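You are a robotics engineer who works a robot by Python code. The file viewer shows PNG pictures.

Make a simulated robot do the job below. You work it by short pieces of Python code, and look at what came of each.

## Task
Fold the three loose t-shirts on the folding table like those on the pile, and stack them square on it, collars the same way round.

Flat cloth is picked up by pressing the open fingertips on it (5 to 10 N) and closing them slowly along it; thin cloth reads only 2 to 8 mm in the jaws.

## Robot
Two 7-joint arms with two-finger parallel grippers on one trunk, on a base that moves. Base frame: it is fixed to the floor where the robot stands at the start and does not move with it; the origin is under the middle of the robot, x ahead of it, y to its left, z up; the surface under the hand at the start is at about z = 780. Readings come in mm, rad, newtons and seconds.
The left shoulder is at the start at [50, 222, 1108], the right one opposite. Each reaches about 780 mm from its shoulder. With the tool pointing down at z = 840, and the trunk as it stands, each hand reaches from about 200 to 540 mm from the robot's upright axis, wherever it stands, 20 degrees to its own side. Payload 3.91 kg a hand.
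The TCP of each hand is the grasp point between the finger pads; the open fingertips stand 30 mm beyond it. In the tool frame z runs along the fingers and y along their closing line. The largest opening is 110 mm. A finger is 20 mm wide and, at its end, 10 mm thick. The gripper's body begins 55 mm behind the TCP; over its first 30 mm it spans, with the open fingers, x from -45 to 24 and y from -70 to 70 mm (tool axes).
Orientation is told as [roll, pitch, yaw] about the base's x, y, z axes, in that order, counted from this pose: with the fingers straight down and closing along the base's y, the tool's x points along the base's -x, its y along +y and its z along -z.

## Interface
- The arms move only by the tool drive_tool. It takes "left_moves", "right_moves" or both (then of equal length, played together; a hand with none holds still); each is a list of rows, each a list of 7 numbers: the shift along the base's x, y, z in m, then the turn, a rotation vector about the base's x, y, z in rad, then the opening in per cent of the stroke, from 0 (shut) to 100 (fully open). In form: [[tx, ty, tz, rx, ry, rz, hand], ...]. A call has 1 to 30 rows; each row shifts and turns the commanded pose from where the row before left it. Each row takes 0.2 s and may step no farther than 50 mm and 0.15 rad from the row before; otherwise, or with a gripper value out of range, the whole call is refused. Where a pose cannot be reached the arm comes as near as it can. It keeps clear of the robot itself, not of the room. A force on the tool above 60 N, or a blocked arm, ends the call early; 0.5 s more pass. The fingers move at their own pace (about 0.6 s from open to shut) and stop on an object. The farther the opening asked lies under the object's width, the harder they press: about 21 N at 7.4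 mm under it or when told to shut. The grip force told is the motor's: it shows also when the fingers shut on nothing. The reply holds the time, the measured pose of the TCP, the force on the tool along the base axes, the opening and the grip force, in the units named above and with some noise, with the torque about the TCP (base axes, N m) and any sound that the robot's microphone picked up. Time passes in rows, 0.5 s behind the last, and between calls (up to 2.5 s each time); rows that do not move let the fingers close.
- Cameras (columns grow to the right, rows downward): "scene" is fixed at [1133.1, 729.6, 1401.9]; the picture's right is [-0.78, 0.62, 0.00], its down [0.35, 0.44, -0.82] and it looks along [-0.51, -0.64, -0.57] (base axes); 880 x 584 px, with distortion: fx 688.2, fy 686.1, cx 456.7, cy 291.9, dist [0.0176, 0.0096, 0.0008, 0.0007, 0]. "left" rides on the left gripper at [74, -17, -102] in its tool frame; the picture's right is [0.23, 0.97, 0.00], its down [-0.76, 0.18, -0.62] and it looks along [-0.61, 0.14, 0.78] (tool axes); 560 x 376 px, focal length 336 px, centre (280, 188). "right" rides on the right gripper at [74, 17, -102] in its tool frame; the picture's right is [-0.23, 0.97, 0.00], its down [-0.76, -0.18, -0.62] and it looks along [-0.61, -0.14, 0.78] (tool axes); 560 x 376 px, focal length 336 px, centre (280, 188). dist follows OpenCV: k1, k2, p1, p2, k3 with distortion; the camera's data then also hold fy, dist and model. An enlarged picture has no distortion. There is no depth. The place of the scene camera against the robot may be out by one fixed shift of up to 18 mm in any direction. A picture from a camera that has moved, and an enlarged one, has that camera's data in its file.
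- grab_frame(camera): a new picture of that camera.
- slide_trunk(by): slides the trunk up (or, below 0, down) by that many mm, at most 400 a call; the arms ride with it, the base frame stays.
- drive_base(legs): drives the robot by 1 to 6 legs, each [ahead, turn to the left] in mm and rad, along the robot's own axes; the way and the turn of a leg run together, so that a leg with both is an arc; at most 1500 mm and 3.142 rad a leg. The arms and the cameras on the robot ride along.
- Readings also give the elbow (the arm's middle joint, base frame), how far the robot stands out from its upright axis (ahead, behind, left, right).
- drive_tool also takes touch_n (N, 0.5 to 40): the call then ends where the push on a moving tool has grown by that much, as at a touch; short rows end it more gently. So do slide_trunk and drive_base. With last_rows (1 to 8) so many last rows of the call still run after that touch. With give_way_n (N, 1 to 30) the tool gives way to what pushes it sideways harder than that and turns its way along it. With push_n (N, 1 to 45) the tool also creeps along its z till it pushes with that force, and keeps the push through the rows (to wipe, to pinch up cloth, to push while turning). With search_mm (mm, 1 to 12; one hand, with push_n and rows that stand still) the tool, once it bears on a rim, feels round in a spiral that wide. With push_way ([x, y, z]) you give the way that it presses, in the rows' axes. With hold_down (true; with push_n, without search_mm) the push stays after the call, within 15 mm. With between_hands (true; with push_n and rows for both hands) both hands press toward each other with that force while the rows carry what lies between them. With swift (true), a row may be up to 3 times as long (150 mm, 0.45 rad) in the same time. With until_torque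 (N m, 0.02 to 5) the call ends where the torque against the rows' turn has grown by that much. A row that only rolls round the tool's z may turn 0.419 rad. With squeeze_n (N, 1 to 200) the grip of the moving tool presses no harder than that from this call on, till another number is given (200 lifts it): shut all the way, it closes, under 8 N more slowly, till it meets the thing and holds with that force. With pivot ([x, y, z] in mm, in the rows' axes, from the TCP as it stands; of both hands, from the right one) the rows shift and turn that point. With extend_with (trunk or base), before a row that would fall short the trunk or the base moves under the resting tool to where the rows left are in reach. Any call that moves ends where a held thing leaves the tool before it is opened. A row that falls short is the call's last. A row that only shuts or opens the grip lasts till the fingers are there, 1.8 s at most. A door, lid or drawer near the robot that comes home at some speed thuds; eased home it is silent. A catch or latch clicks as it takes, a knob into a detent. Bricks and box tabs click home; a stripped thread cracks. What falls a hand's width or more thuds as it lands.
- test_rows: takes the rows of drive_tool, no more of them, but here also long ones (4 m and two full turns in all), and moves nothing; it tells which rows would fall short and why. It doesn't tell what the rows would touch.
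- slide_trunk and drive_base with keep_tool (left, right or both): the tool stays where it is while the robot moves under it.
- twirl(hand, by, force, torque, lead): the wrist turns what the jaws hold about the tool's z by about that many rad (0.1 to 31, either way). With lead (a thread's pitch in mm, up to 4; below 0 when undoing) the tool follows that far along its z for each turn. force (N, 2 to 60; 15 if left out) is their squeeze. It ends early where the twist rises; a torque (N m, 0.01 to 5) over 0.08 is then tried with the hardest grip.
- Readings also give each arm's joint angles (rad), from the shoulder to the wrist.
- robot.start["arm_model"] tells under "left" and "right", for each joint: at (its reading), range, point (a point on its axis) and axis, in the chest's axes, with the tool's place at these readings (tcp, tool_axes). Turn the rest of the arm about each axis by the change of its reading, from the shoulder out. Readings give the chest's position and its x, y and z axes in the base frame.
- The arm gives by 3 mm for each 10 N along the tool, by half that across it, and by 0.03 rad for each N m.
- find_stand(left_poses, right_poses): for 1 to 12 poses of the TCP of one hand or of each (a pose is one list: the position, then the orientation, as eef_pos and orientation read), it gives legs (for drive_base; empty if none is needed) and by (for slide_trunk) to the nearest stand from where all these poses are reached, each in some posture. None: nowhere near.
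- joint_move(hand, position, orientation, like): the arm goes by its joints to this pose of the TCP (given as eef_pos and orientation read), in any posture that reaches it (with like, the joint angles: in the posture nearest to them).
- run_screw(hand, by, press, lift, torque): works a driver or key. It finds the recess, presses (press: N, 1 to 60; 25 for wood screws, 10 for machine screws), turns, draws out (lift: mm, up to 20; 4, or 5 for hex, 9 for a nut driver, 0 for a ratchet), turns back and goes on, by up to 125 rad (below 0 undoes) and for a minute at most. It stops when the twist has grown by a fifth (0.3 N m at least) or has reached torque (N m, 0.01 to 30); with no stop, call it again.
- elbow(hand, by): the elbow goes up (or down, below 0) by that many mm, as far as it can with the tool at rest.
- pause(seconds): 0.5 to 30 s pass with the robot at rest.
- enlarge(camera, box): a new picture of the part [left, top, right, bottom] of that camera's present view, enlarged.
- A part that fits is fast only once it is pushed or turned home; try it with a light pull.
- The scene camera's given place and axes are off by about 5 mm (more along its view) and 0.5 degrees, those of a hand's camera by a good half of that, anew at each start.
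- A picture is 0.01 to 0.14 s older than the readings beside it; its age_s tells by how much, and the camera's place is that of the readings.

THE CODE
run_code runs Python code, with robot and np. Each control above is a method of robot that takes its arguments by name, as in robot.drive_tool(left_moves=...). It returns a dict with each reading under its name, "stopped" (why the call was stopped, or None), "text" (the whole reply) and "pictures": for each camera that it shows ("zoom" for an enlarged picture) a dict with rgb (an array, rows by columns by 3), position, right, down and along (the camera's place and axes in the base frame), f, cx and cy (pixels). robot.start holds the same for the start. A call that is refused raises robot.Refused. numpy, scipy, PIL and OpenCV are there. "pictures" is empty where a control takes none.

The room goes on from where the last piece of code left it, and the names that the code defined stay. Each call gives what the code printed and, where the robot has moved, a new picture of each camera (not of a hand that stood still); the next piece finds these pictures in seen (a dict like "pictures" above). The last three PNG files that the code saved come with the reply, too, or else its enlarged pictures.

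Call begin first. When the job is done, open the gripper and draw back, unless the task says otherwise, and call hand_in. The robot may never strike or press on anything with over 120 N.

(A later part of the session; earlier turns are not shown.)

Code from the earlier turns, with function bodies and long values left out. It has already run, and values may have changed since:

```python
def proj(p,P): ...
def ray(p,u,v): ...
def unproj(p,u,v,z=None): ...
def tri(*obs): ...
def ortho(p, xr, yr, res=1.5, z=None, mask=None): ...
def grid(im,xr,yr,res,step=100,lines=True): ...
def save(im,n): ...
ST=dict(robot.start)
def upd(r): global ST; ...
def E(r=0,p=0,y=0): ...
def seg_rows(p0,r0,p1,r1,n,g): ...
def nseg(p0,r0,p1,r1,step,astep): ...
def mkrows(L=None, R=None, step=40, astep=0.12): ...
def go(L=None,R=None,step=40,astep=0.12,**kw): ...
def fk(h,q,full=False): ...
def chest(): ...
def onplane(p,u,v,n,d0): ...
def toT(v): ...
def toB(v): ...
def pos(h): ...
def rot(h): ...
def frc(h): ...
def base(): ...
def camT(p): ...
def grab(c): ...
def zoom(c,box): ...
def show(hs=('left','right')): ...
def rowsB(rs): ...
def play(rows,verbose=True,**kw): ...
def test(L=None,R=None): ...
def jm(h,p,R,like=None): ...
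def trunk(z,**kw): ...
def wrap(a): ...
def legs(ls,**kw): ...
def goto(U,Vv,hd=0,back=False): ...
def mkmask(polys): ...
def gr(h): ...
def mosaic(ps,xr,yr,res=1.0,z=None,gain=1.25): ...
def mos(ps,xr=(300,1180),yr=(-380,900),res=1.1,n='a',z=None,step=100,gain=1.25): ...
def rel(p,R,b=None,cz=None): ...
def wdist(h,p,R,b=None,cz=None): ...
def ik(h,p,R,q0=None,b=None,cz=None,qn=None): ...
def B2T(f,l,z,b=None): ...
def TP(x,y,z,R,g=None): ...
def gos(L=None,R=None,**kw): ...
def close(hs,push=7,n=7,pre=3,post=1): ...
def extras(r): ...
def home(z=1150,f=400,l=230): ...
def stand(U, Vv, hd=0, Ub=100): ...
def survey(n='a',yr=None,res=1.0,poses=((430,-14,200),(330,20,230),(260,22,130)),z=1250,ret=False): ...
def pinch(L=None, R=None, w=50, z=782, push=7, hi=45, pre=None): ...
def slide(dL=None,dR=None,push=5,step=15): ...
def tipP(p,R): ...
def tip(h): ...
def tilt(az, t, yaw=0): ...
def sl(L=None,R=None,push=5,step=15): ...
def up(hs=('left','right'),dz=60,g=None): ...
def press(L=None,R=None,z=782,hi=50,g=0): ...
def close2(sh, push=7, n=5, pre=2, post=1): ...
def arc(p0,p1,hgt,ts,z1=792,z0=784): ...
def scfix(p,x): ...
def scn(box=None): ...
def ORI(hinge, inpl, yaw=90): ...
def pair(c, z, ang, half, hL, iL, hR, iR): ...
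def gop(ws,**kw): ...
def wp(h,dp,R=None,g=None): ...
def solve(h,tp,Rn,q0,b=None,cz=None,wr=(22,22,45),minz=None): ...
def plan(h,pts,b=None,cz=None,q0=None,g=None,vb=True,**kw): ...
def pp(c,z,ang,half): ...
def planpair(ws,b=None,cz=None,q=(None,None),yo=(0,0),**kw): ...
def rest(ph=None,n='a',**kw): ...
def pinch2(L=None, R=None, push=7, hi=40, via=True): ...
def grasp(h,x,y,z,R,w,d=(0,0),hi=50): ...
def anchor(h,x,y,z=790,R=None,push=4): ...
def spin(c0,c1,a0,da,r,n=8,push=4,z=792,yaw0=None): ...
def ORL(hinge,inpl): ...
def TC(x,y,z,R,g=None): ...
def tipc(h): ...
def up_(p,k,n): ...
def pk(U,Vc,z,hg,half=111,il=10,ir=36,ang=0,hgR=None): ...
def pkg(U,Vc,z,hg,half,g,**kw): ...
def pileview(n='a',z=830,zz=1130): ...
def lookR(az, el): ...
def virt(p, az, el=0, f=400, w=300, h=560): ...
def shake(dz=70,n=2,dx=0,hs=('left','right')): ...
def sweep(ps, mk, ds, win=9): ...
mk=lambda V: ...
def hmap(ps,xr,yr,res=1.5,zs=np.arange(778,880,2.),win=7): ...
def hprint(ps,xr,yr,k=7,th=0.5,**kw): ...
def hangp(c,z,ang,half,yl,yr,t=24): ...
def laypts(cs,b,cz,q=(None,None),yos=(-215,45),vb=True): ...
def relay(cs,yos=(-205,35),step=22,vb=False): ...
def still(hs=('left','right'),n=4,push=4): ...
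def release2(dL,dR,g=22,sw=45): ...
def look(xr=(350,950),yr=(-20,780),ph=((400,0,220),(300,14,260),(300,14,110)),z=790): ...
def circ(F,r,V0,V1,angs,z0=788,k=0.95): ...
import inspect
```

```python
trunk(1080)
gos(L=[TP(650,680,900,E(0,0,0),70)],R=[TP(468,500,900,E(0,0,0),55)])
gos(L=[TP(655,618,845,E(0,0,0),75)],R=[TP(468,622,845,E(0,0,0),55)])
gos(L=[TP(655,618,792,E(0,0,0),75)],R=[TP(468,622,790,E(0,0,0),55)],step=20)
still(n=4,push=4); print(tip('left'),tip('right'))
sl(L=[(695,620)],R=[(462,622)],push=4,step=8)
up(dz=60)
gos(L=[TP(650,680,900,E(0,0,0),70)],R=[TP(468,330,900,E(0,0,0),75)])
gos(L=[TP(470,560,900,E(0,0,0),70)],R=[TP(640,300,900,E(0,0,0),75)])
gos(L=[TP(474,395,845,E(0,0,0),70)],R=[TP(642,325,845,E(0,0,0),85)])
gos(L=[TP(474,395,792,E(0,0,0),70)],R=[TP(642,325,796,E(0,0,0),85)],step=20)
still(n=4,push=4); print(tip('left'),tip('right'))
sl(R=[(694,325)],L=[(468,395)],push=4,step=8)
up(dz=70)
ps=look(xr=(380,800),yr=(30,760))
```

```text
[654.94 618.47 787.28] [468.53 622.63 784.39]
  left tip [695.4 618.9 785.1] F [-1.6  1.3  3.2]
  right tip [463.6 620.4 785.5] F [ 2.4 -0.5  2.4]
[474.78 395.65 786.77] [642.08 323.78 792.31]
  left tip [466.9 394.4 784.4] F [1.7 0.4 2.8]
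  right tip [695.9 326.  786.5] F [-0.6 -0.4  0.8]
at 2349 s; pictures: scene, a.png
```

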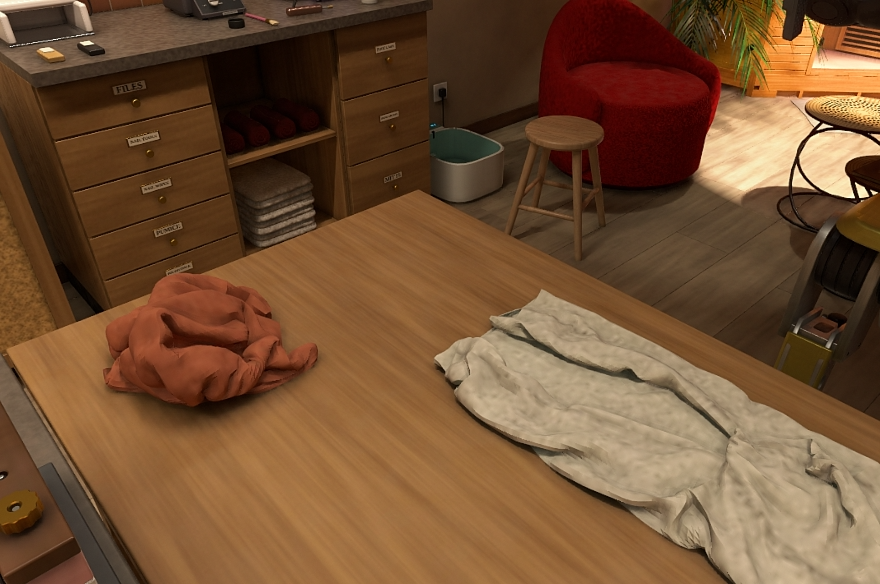

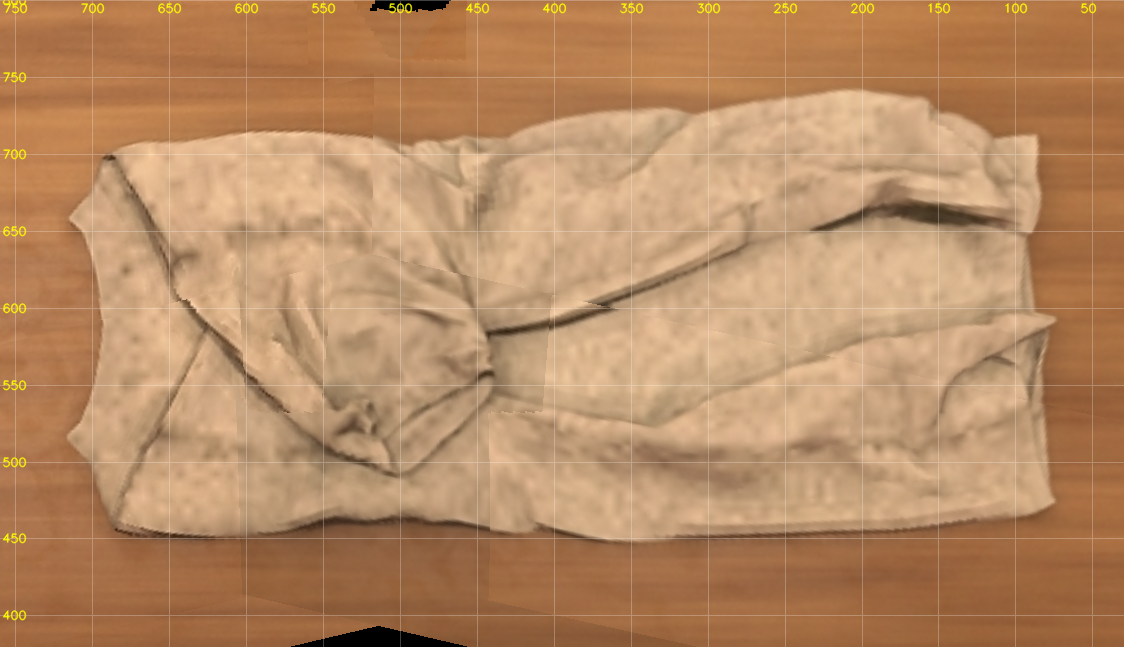

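```python
trunk(1080)
gos(L=[TP(670,620,900,E(0,0,0),70)],R=[TP(478,450,900,E(0,0,0),70)])
gos(L=[TP(680,490,845,E(0,0,0),70)],R=[TP(481,510,845,E(0,0,0),78)])
gos(L=[TP(680,490,796,E(0,0,0),70)],R=[TP(481,510,792,E(0,0,0),78)],step=20)
still(n=4,push=4); print(tip('left'),tip('right'))
sl(L=[(692,490,tilt(0,4,0))],R=[(456,510)],push=4,step=8)
up(dz=70)
gos(L=[(B2T(330,260,1050),E(0,0,0),100)],R=[(np.array([600,230,930.]),E(0,8,0),100)])
p1=gr('right')
gos(R=[(np.array([600,170,930.]),E(0,8,0),100)])
p2=gr('right')
hprint([p1,p2],(630,740),(100,300),k=5)
mos([p1,p2],xr=(560,780),yr=(60,340),res=0.3,z=800,step=20,gain=1.0,n='b')
```

```text
[680.6  490.49 789.68] [480.09 509.4  786.53]
  left tip [692.5 490.6 785.8] F [-1.1  0.8  1.4]
  right tip [456.6 509.8 785.6] F [ 1.8 -0.5  1.5]
740  812  814  814  812  812  812  792  794  794  796  798  800  800  800  800  800  798  812  812  812  812  812  810  810  810  810  810
732  816  818    .    .  816  816  798  800  802  802  818  804  804  818  804  804  804  816  816  816  816  816  816  816  816  816  816
725    .  824  828    .  824  824  826  826  824  824  826  824  824  824  824  824  824  824  824  824  824  824  824  824  822  822  822
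717    .    .  834    .    .  832  834  834  834  834  834  834  834  834  834  834  834  834  834  832  832  832  802  832  832  832  832
710    .    .    .    .    .  842  842  844  844  844  844  844  842  842  842  842  842  844  842  842  842  842  842  804  840  796  794
702    .    .    .    .    .    .  850  852  852  852  852  852  852  852  852  852  852  852  852  850  850  850  850  850  850  850  804
695    .    .    .    .    .    .  860  860  862  862  862  862  860  860  860  860  862  862  860  860  860  860  858  858  858  858  814
687    .    .    .    .    .    .    .  870  870  870  870  870  870  868  870  870  870  870  870  868  868  868  868  868  868  868  868
680    .    .    .    .    .    .    .  878  878  878  878  878  878  814  814  812  878  878  810  786  782  878  878  876  876  876  874
672    .    .    .    .    .    .    .    .  878  814  878  878  878  822  822  820  778  820  822  796  796  798  798  798  796  806  802
665    .    .    .    .    .    .    .    .    .    .    .  792  792  790  790  792  790  788  814  810  810  808  810  812  782  778    .
657    .    .    .    .    .    .    .    .    .  780  788  800  804  806  806  806  806  802  824  822  820  814  806  800  794  786    .
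650    .    .    .    .    .    .    .    .    .  796  802  810  814  818  820  822  822  834  836  800  828  822  816  810  802    .    .
642  778  778  782    .    .    .    .    .    .  806  814  820  826  782  782  836  838  848  850  814  834  830  826  816    .    .    .
635  782  786  790  794    .    .    .    .    .  816  824  828  832  784  786  786  784  780  826  826  838  838  786  780    .    .    .
     300  292  285  278  270  262  255  248  240  232  225  218  210  202  195  188  180  172  165  158  150  142  135  128  120  112  105
at 2364 s; pictures: scene, right, left, b.png
```

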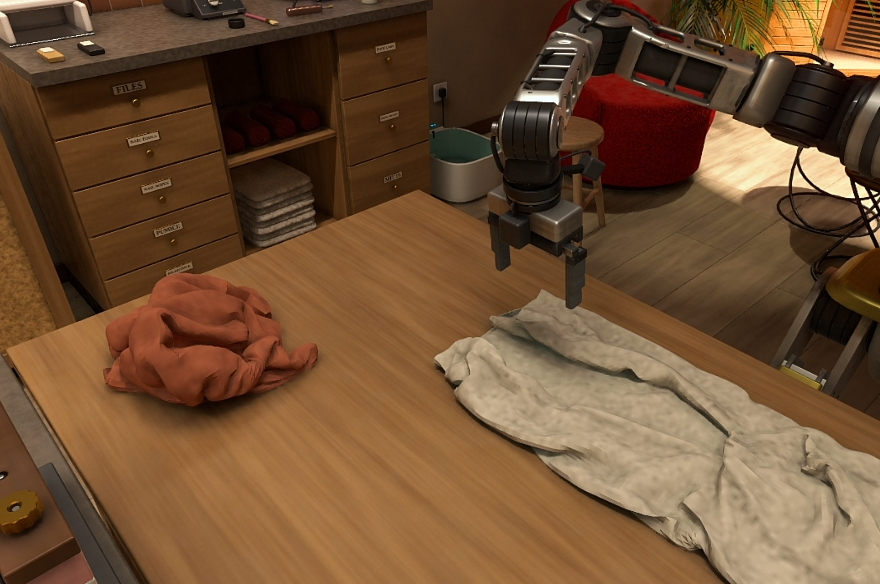

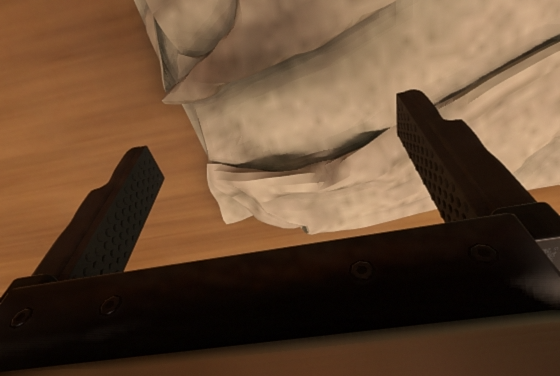

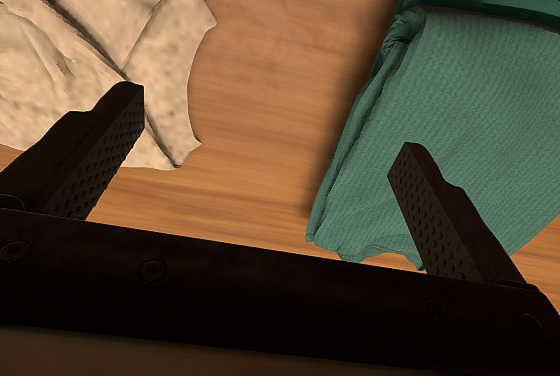

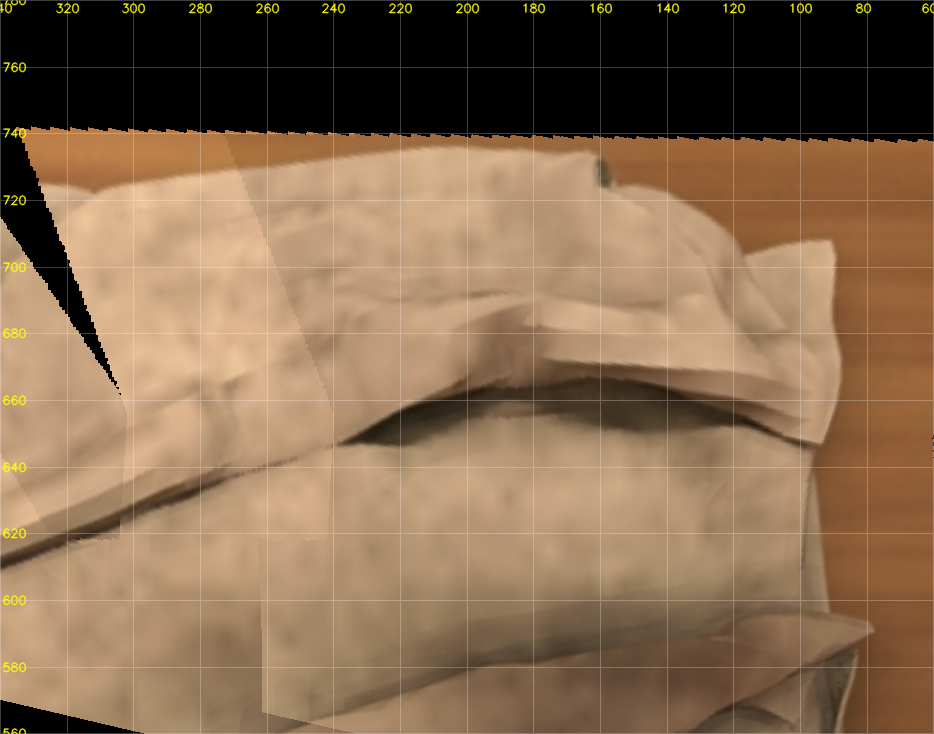

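```python
grasp('right',672,195,801,E(0,0,90),36)
gos(R=[TP(660,195,803,E(0,0,90)),TP(640,195,797,E(0,0,90))],step=10)
release2(None,(-1,0),g=18,sw=15)
ps=look(xr=(380,800),yr=(30,760))
```

```text
right tip [670.5 195.4 802.6] w 2.8 gf 8.5 F [0.  0.3 0.4]
at 2388 s; pictures: scene, right, left, a.png
```

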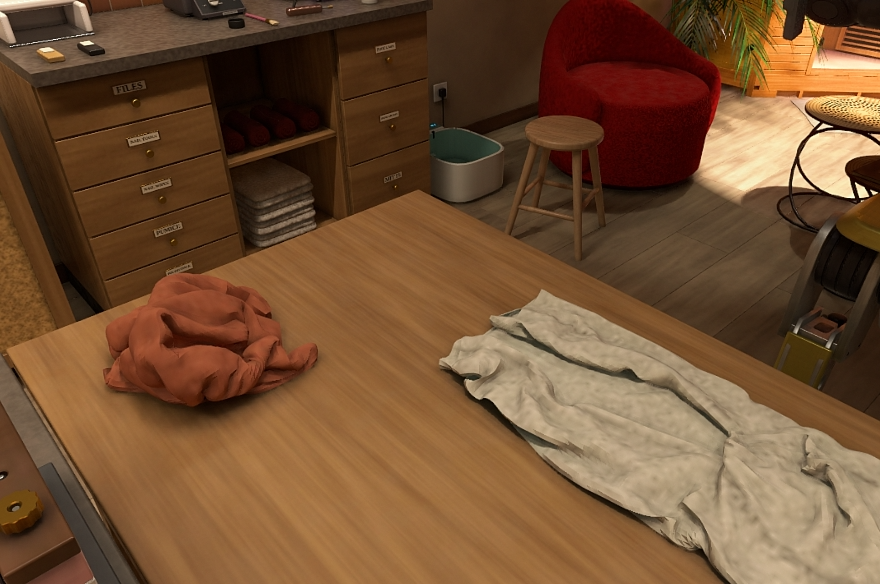

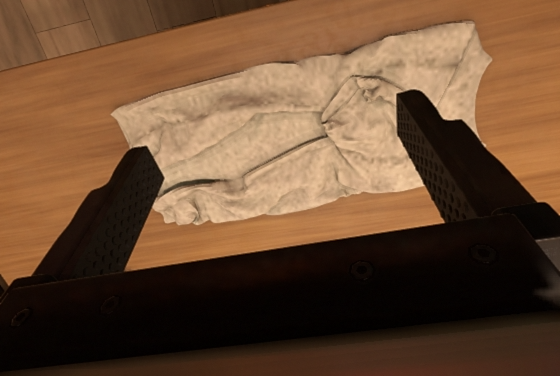

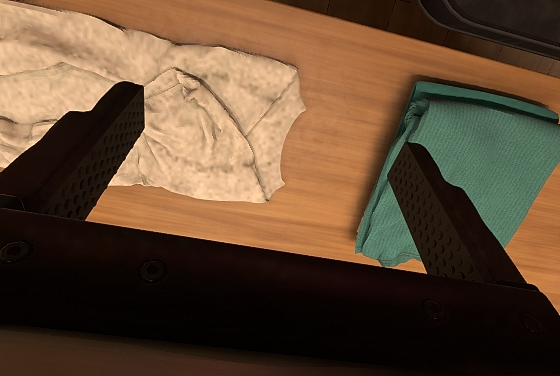

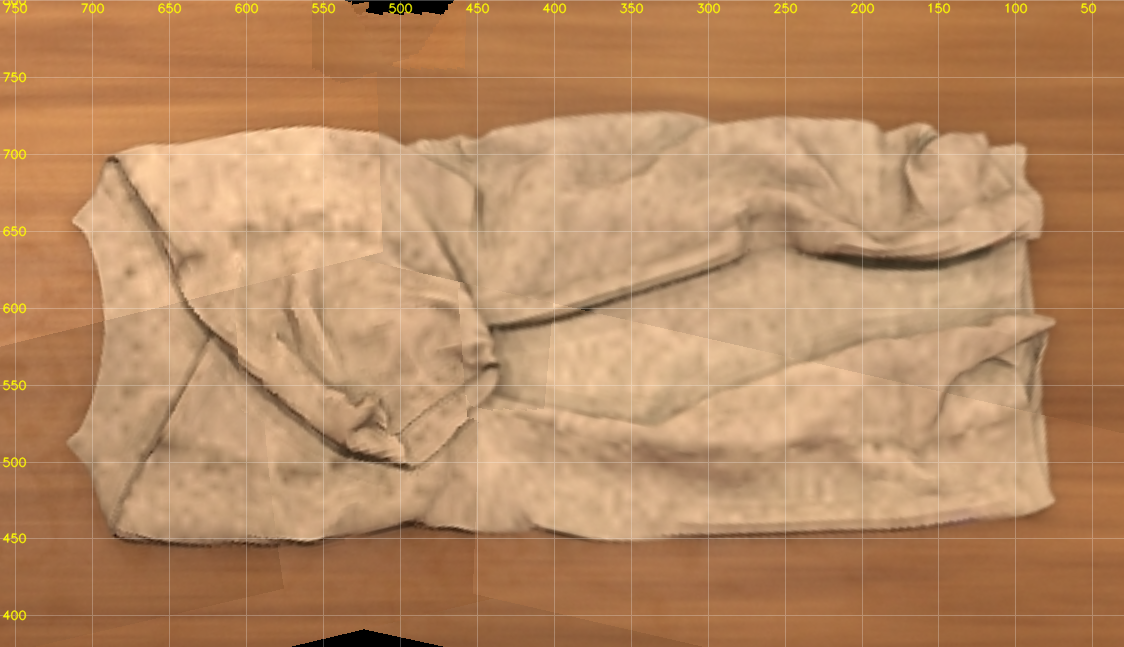

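```python
home(1200,f=330)
stand(165,225,0)
ps=look(xr=(380,800),yr=(0,760))
```

```text
base [163.  217.7   0.7]
at 2407 s; pictures: scene, right, left, a.png
```

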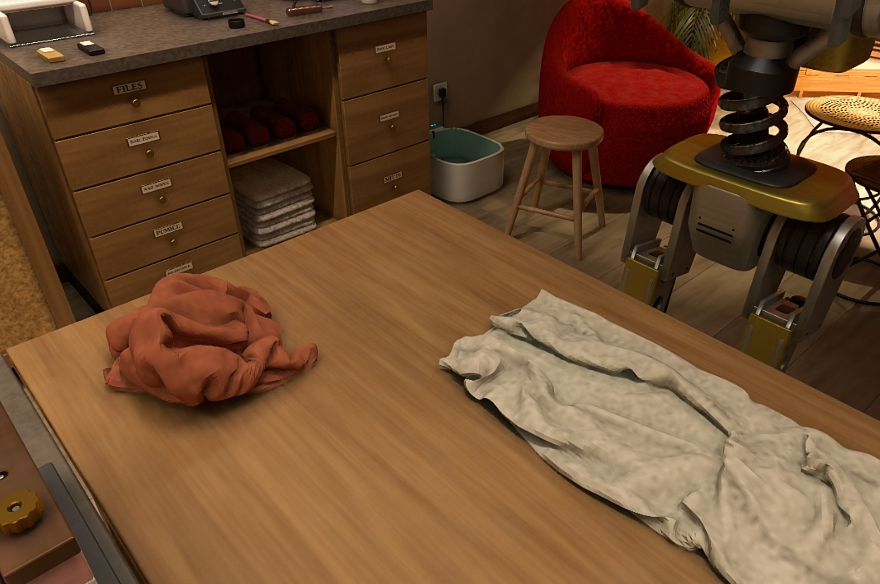

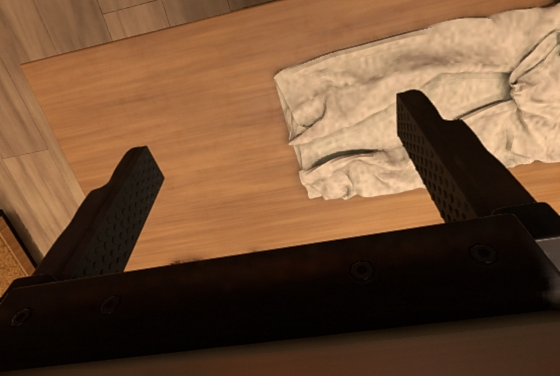

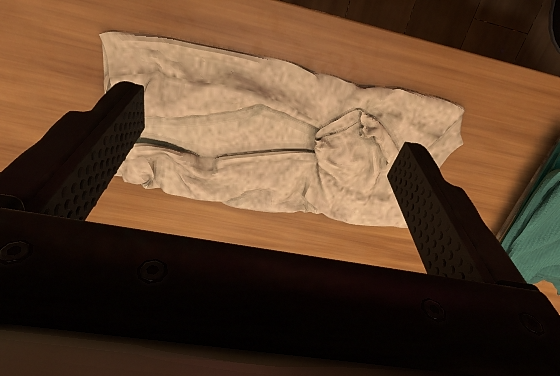

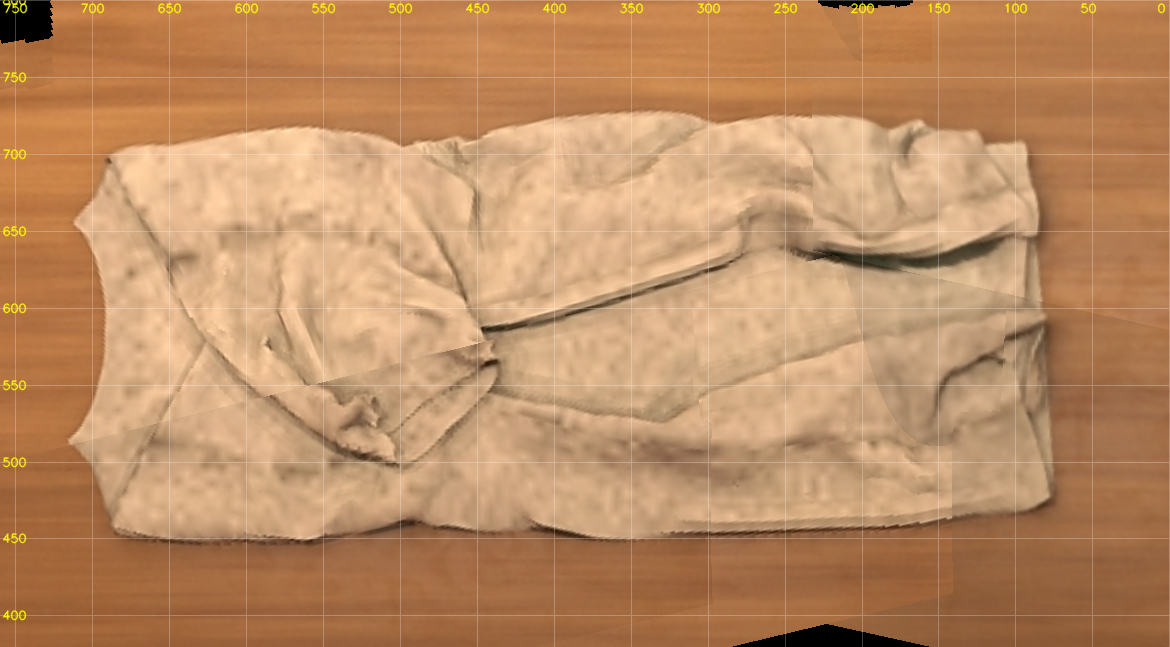

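```python
trunk(1060)
gos(L=[TP(680,300,920,E(0,0,0),54)],R=[TP(497,60,920,E(0,0,0),54)])
pinch2(L=(680,131,E(0,0,0),54,(0,1),790),R=(497,118,E(0,0,0),54,(0,1),788),push=8)
gos(L=[wp('left',[0,5,50])],R=[wp('right',[0,8,50])],step=15)
scn([380,220,780,480]); show()
```

```text
left tip [679.8 158.3 788.8] w 7.4 gf 15.5 F [ 0.4 -2.1  8.5]
  right tip [496.8 145.5 781.8] w 4.7 gf 8.7 F [ 0.3 -1.   8.6]
left pos [679.4 163.6 864.4] ori [0.2 0.  0.1] F [ 1.  -0.4 -0.6] w 6.7 gf 14.3 elb [ 501.  384. 1114.] q [ 1.79 -0.14 -2.01  0.94  2.03 -1.34  0.96]
right pos [497.8 153.4 859.2] ori [-0.2 -0.2  0.2] F [0.  0.3 0.3] w 4.0 gf 20.5 elb [ 475. -102. 1183.] q [ 2.07  0.4  -2.11  2.14  1.82 -1.07  1.56]
t 2418.7 base [163.4 217.7   0.7] chestz 1057.6 stopped None 06:44
at 2419 s; pictures: scene, right, left, 2387_zoom.png
```

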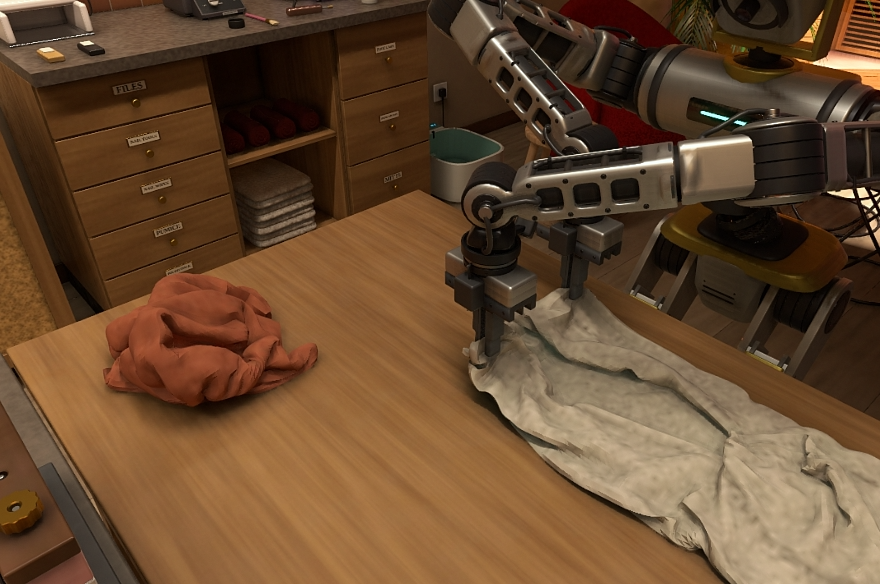

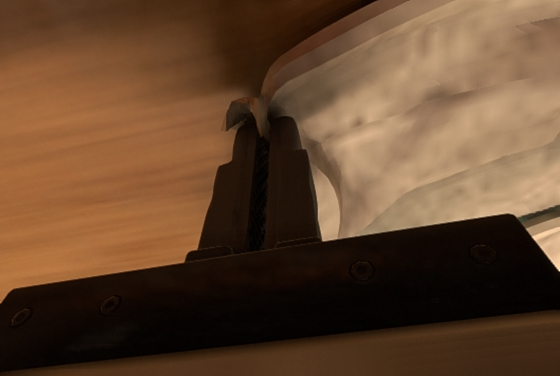

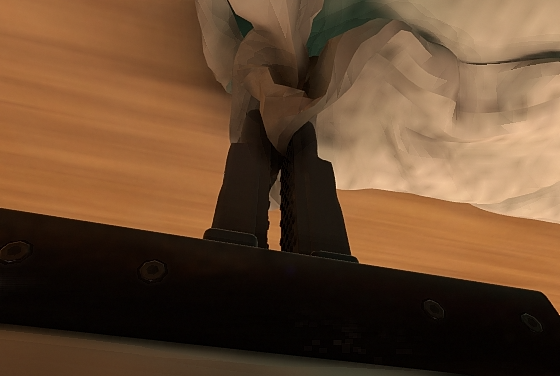

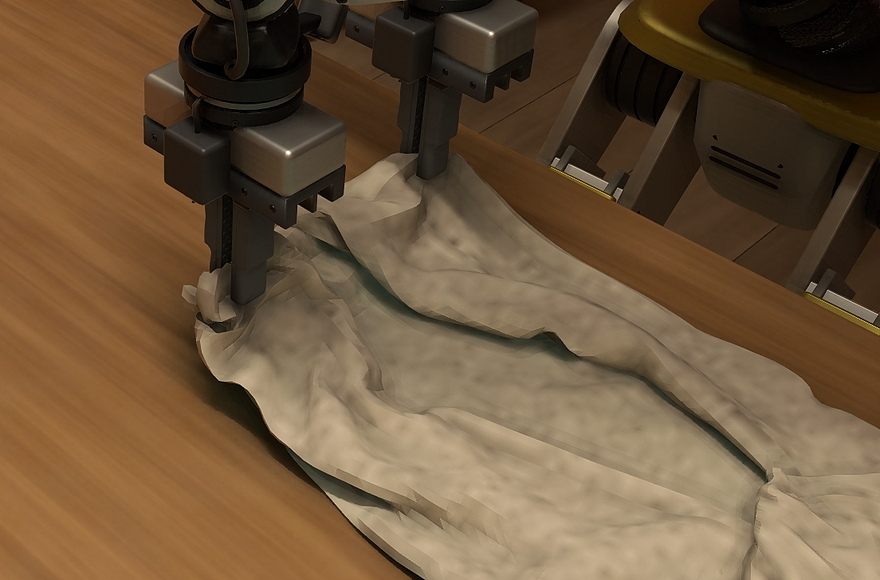

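```python
gos(L=[TP(678,185,900,E(0,0,0)),TP(677,205,945,E(0,0,0))],R=[TP(496,174,897,E(0,0,0)),TP(495,194,945,E(0,0,0))],step=20)
scn([380,120,880,520])
trunk(1235)
show(); scn([380,60,880,520])
```

```text
left pos [ 677.4  205.3 1148.8] ori [-0.3  0.2  0.1] F [ 1.   0.1 -1.2] w 6.7 gf 14.4 elb [ 488.  425. 1348.] q [ 2.   -0.   -1.95  1.03  2.14 -1.49  0.92]
right pos [ 493.4  193.5 1149.8] ori [ 0.3  0.3 -0.2] F [-0.2  0.5 -0.7] w 4.0 gf 20.7 elb [ 447.  -84. 1409.] q [ 2.25  0.35 -1.89  1.99  2.15 -1.29  1.47]
t 2424.2 base [163.4 217.7   0.7] chestz 1232.3 stopped None 06:45
at 2424 s; pictures: scene, right, left, 2391_zoom.png, 2393_zoom.png
```

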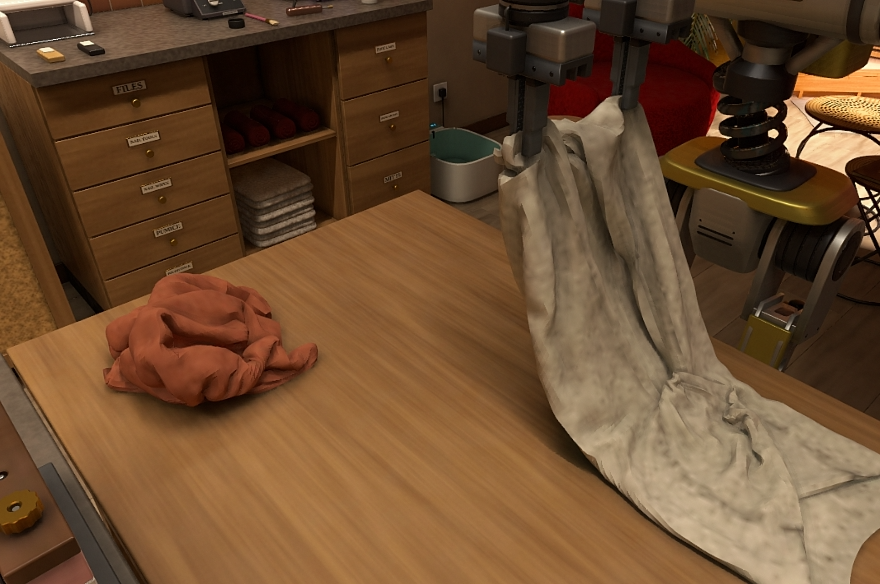

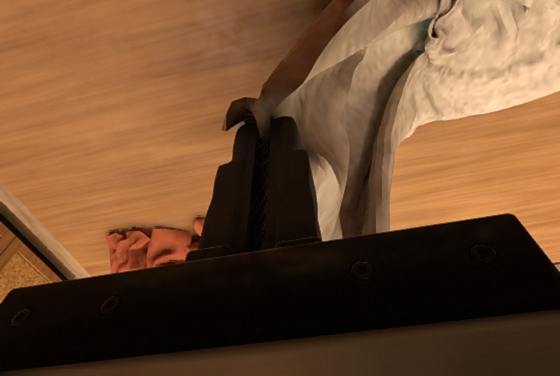

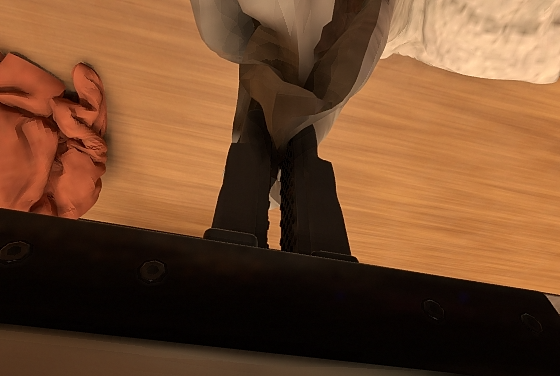

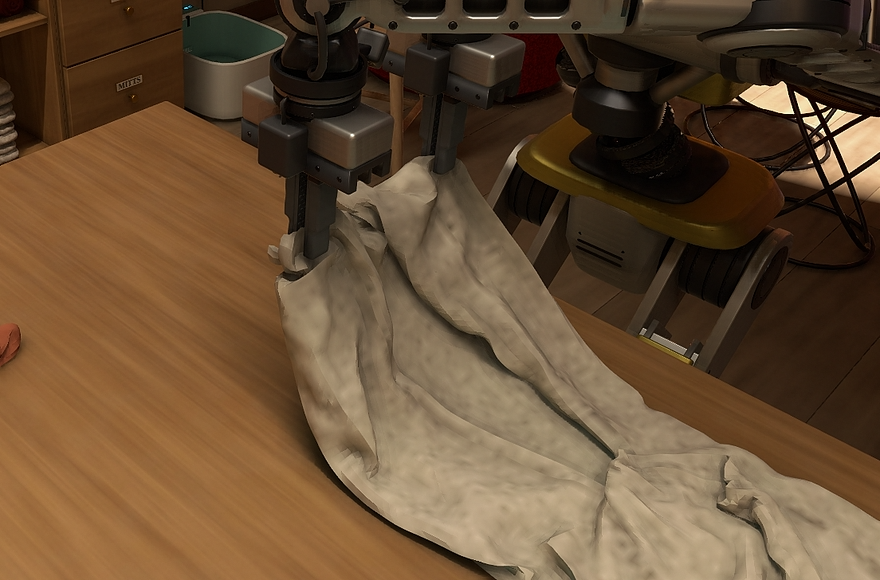

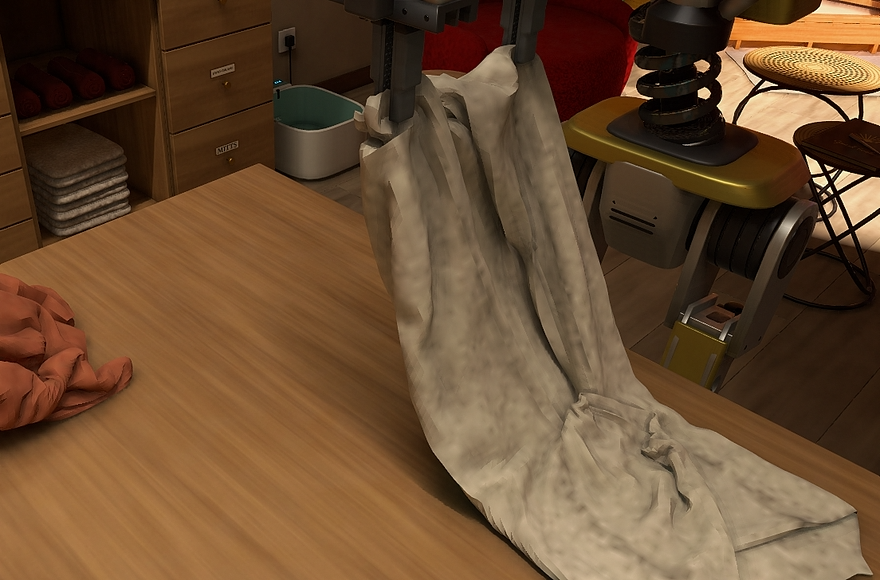

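```python
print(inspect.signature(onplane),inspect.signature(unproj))
gos(L=[TP(677,225,1075,E(0,0,0)),TP(677,245,1040,E(0,0,0))],R=[TP(495,214,1075,E(0,0,0)),TP(495,234,1040,E(0,0,0))],step=15)
trunk(ST['chest position'][2]-40)
s=gr('scene'); mos([s],xr=(380,800),yr=(150,720),res=0.6,z=786,step=50,gain=1.0); show()
```

```text
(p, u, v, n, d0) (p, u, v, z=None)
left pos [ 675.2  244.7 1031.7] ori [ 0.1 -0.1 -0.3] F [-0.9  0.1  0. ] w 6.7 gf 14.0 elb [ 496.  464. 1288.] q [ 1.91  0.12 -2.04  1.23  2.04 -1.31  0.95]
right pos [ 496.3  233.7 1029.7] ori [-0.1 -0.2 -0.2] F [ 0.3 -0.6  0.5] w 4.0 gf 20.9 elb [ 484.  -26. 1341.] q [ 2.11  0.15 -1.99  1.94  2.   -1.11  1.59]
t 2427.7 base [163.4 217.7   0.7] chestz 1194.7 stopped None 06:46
at 2428 s; pictures: scene, right, left, a.png
```

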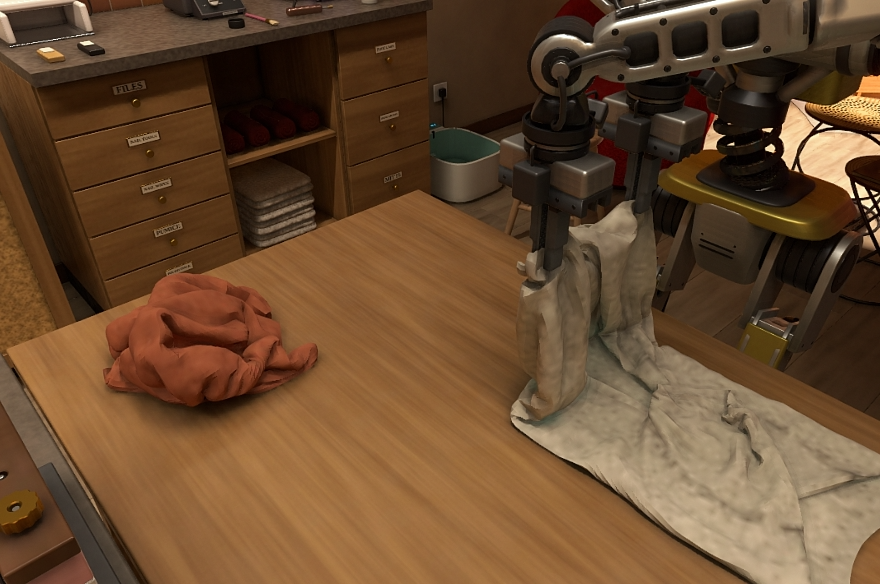

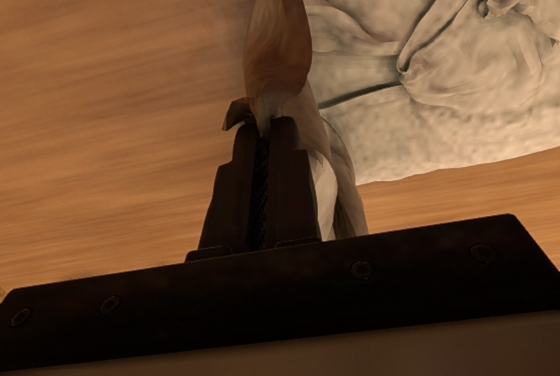

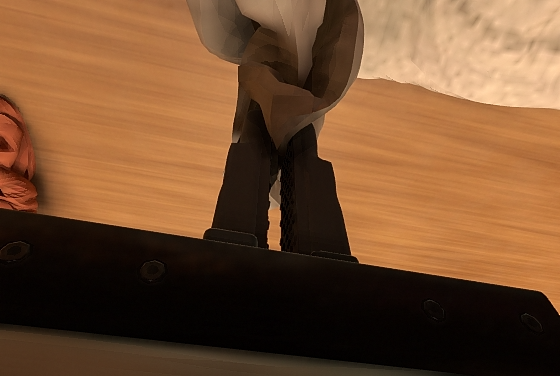

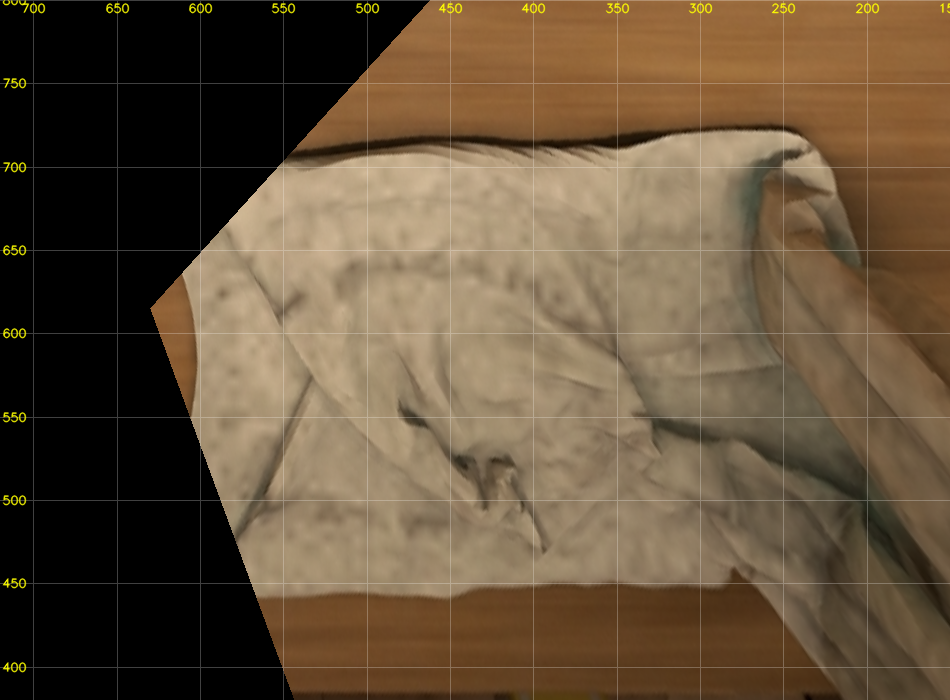

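```python
trunk(1235)
gos(L=[TP(677,215,1090,E(0,0,0)),TP(676,160,1115,tilt(-90,5,0)),TP(676,105,1120,tilt(-90,12,0))],R=[TP(495,204,1090,E(0,0,0)),TP(494,149,1115,tilt(-90,5,0)),TP(494,94,1120,tilt(-90,12,0))],step=15)
s=gr('scene'); mos([s],xr=(380,800),yr=(100,720),res=0.6,z=786,step=50,gain=1.0); show()
```

```text
left pos [ 674.2  112.2 1151.4] ori [-12.2   0.2   0.2] F [ 0.7  0.4 -0.6] w 6.6 gf 13.4 elb [ 491.  375. 1327.] q [ 1.91 -0.18 -1.83  0.82  2.15 -1.41  0.93]
right pos [ 494.3  100.7 1151. ] ori [-12.2  -0.2   0.1] F [-0.7 -0.7 -0.7] w 3.7 gf 20.4 elb [ 423. -127. 1412.] q [ 2.33  0.5  -2.    2.1   2.11 -1.48  1.38]
t 2432.3 base [163.4 217.7   0.7] chestz 1233.4 stopped None 06:47
at 2432 s; pictures: scene, right, left, a.png
```

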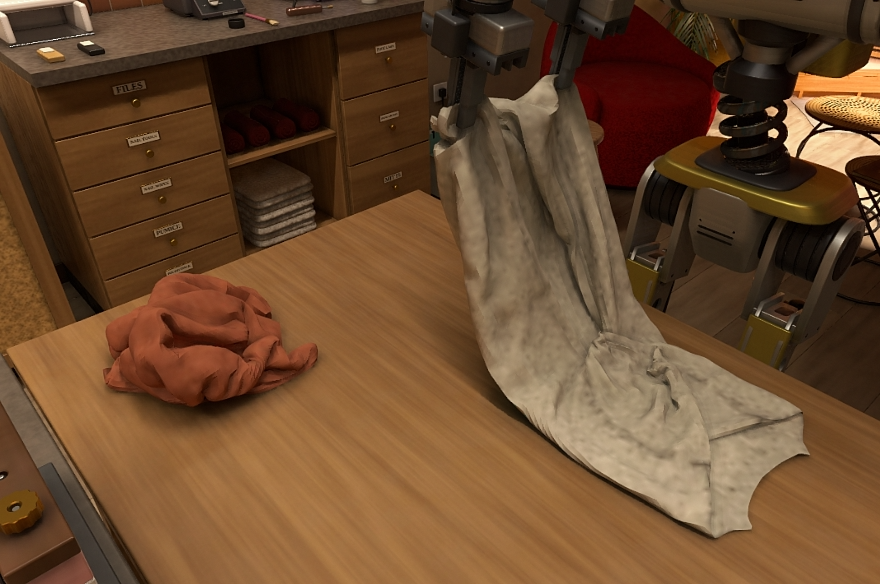

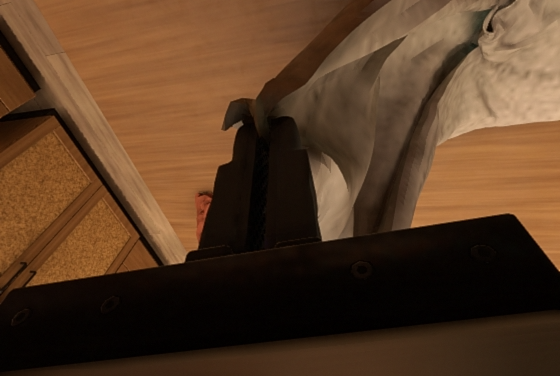

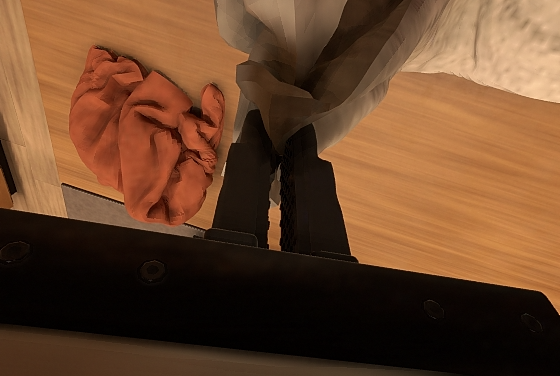

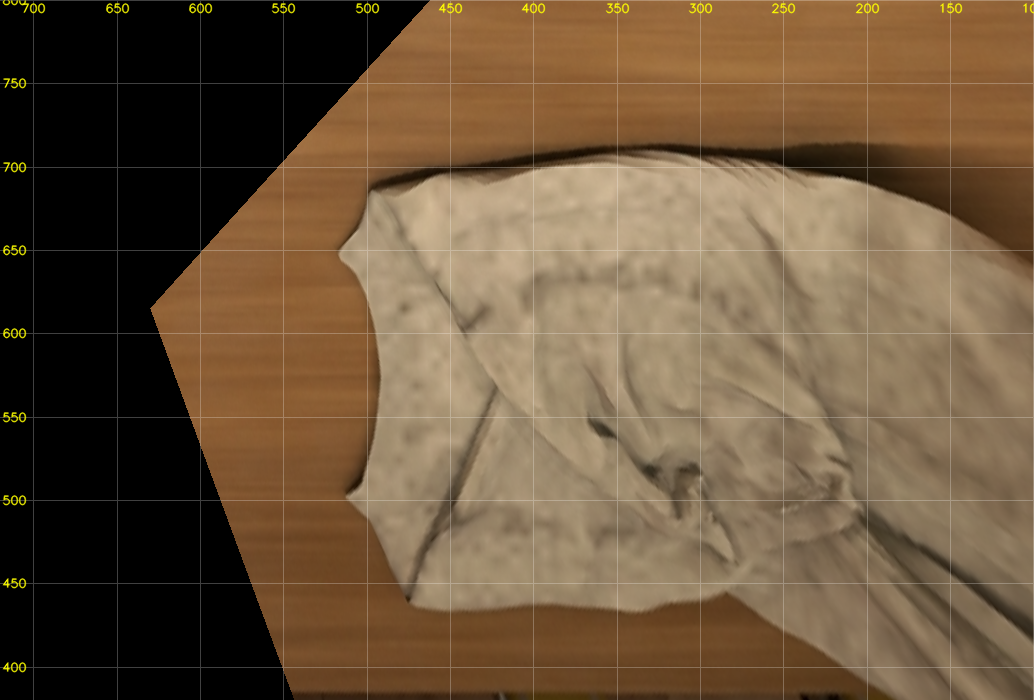

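```python
gos(L=[TP(673,150,1085,tilt(-90,5,0)),TP(670,185,1040,E(0,0,0)),TP(669,205,1008,E(0,0,0))],R=[TP(491,141,1085,tilt(-90,5,0)),TP(488,180,1040,E(0,0,0)),TP(487,205,1008,E(0,0,0))],step=15)
trunk(1150,keep_tool='both')
s=gr('scene'); mos([s],xr=(380,800),yr=(100,620),res=0.6,z=786,step=50,gain=1.0); show()
```

```text
left pos [ 670.   205.1 1039.4] ori [ 0.1 -0.3 -0.2] F [-0.  -0.2  0.1] w 6.4 gf 13.2 elb [ 490.  429. 1261.] q [ 1.98  0.01 -1.97  1.11  2.11 -1.42  0.96]
right pos [ 487.1  203.6 1040.1] ori [0.  0.  0.2] F [-0.1  0.7  0.8] w 3.7 gf 20.8 elb [ 459.  -71. 1313.] q [ 2.2   0.3  -1.9   2.01  2.09 -1.24  1.53]
t 2437.9 base [163.4 217.7   0.7] chestz 1149.2 stopped None 06:49
at 2438 s; pictures: scene, right, left, a.png
```

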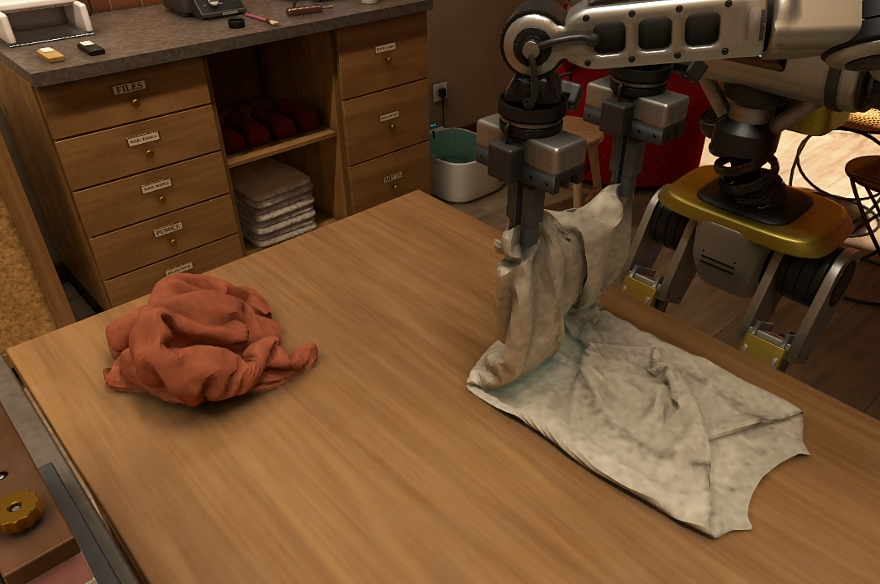

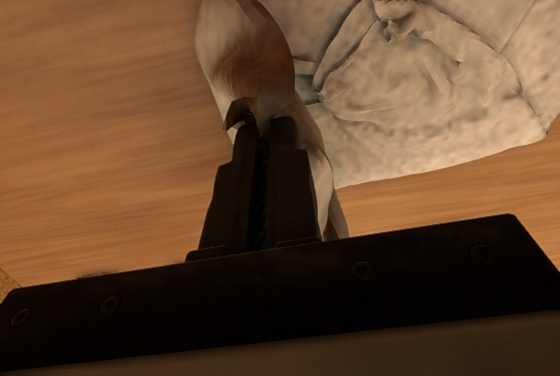

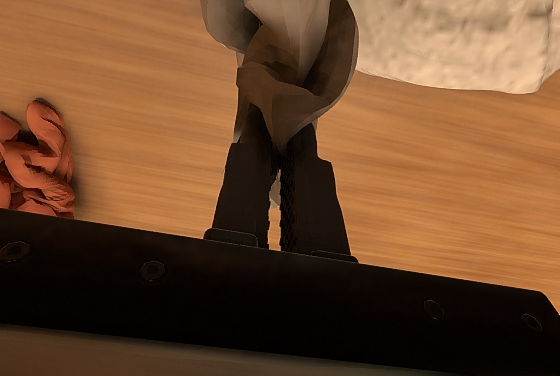

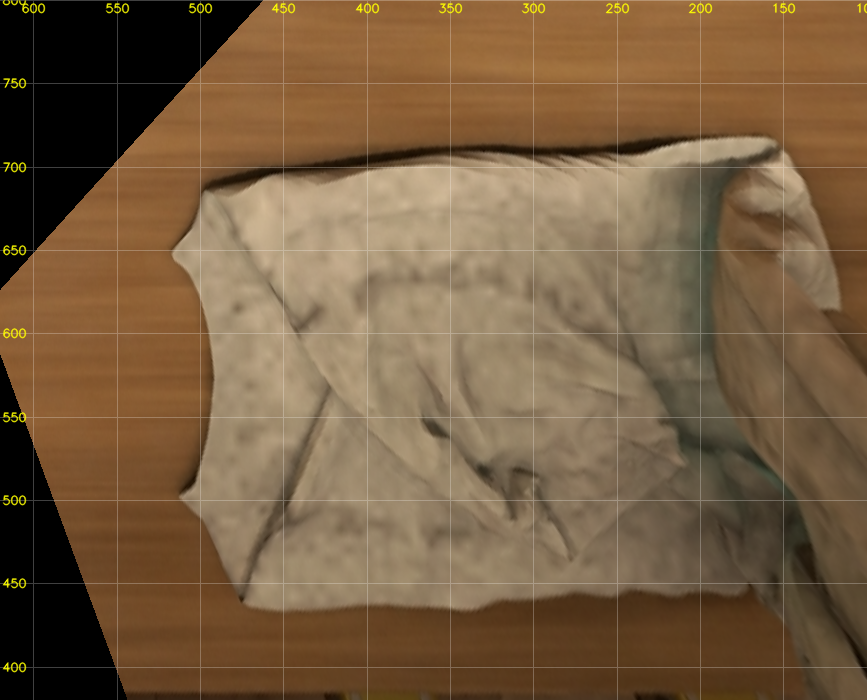

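```python
P=[(260,988,0),(312,950,4),(355,898,8)]
gos(L=[TP(669,v-0.05*(v-205),z,tilt(90,t,0)) for v,z,t in P],R=[TP(487,v,z,tilt(90,t,0)) for v,z,t in P],step=15)
trunk(1100,keep_tool='both')
s=gr('scene'); mos([s],xr=(380,800),yr=(100,620),res=0.6,z=790,step=50,gain=1.0); show()
```

```text
left pos [667.8 342.7 929. ] ori [ 8.   0.2 -0.1] F [-0.2 -0.7  0. ] w 6.4 gf 13.2 elb [ 482.  518. 1204.] q [ 1.98  0.3  -2.14  1.41  1.96 -1.35  0.91]
right pos [486.4 351.6 929.3] ori [ 8.   0.1 -0.1] F [-0.3 -0.8 -0.4] w 4.0 gf 20.6 elb [ 489.   56. 1218.] q [ 2.01 -0.12 -1.9   1.66  1.99 -1.04  1.65]
t 2443.7 base [163.4 217.7   0.7] chestz 1100.9 stopped None 06:50
at 2444 s; pictures: scene, right, left, a.png
```

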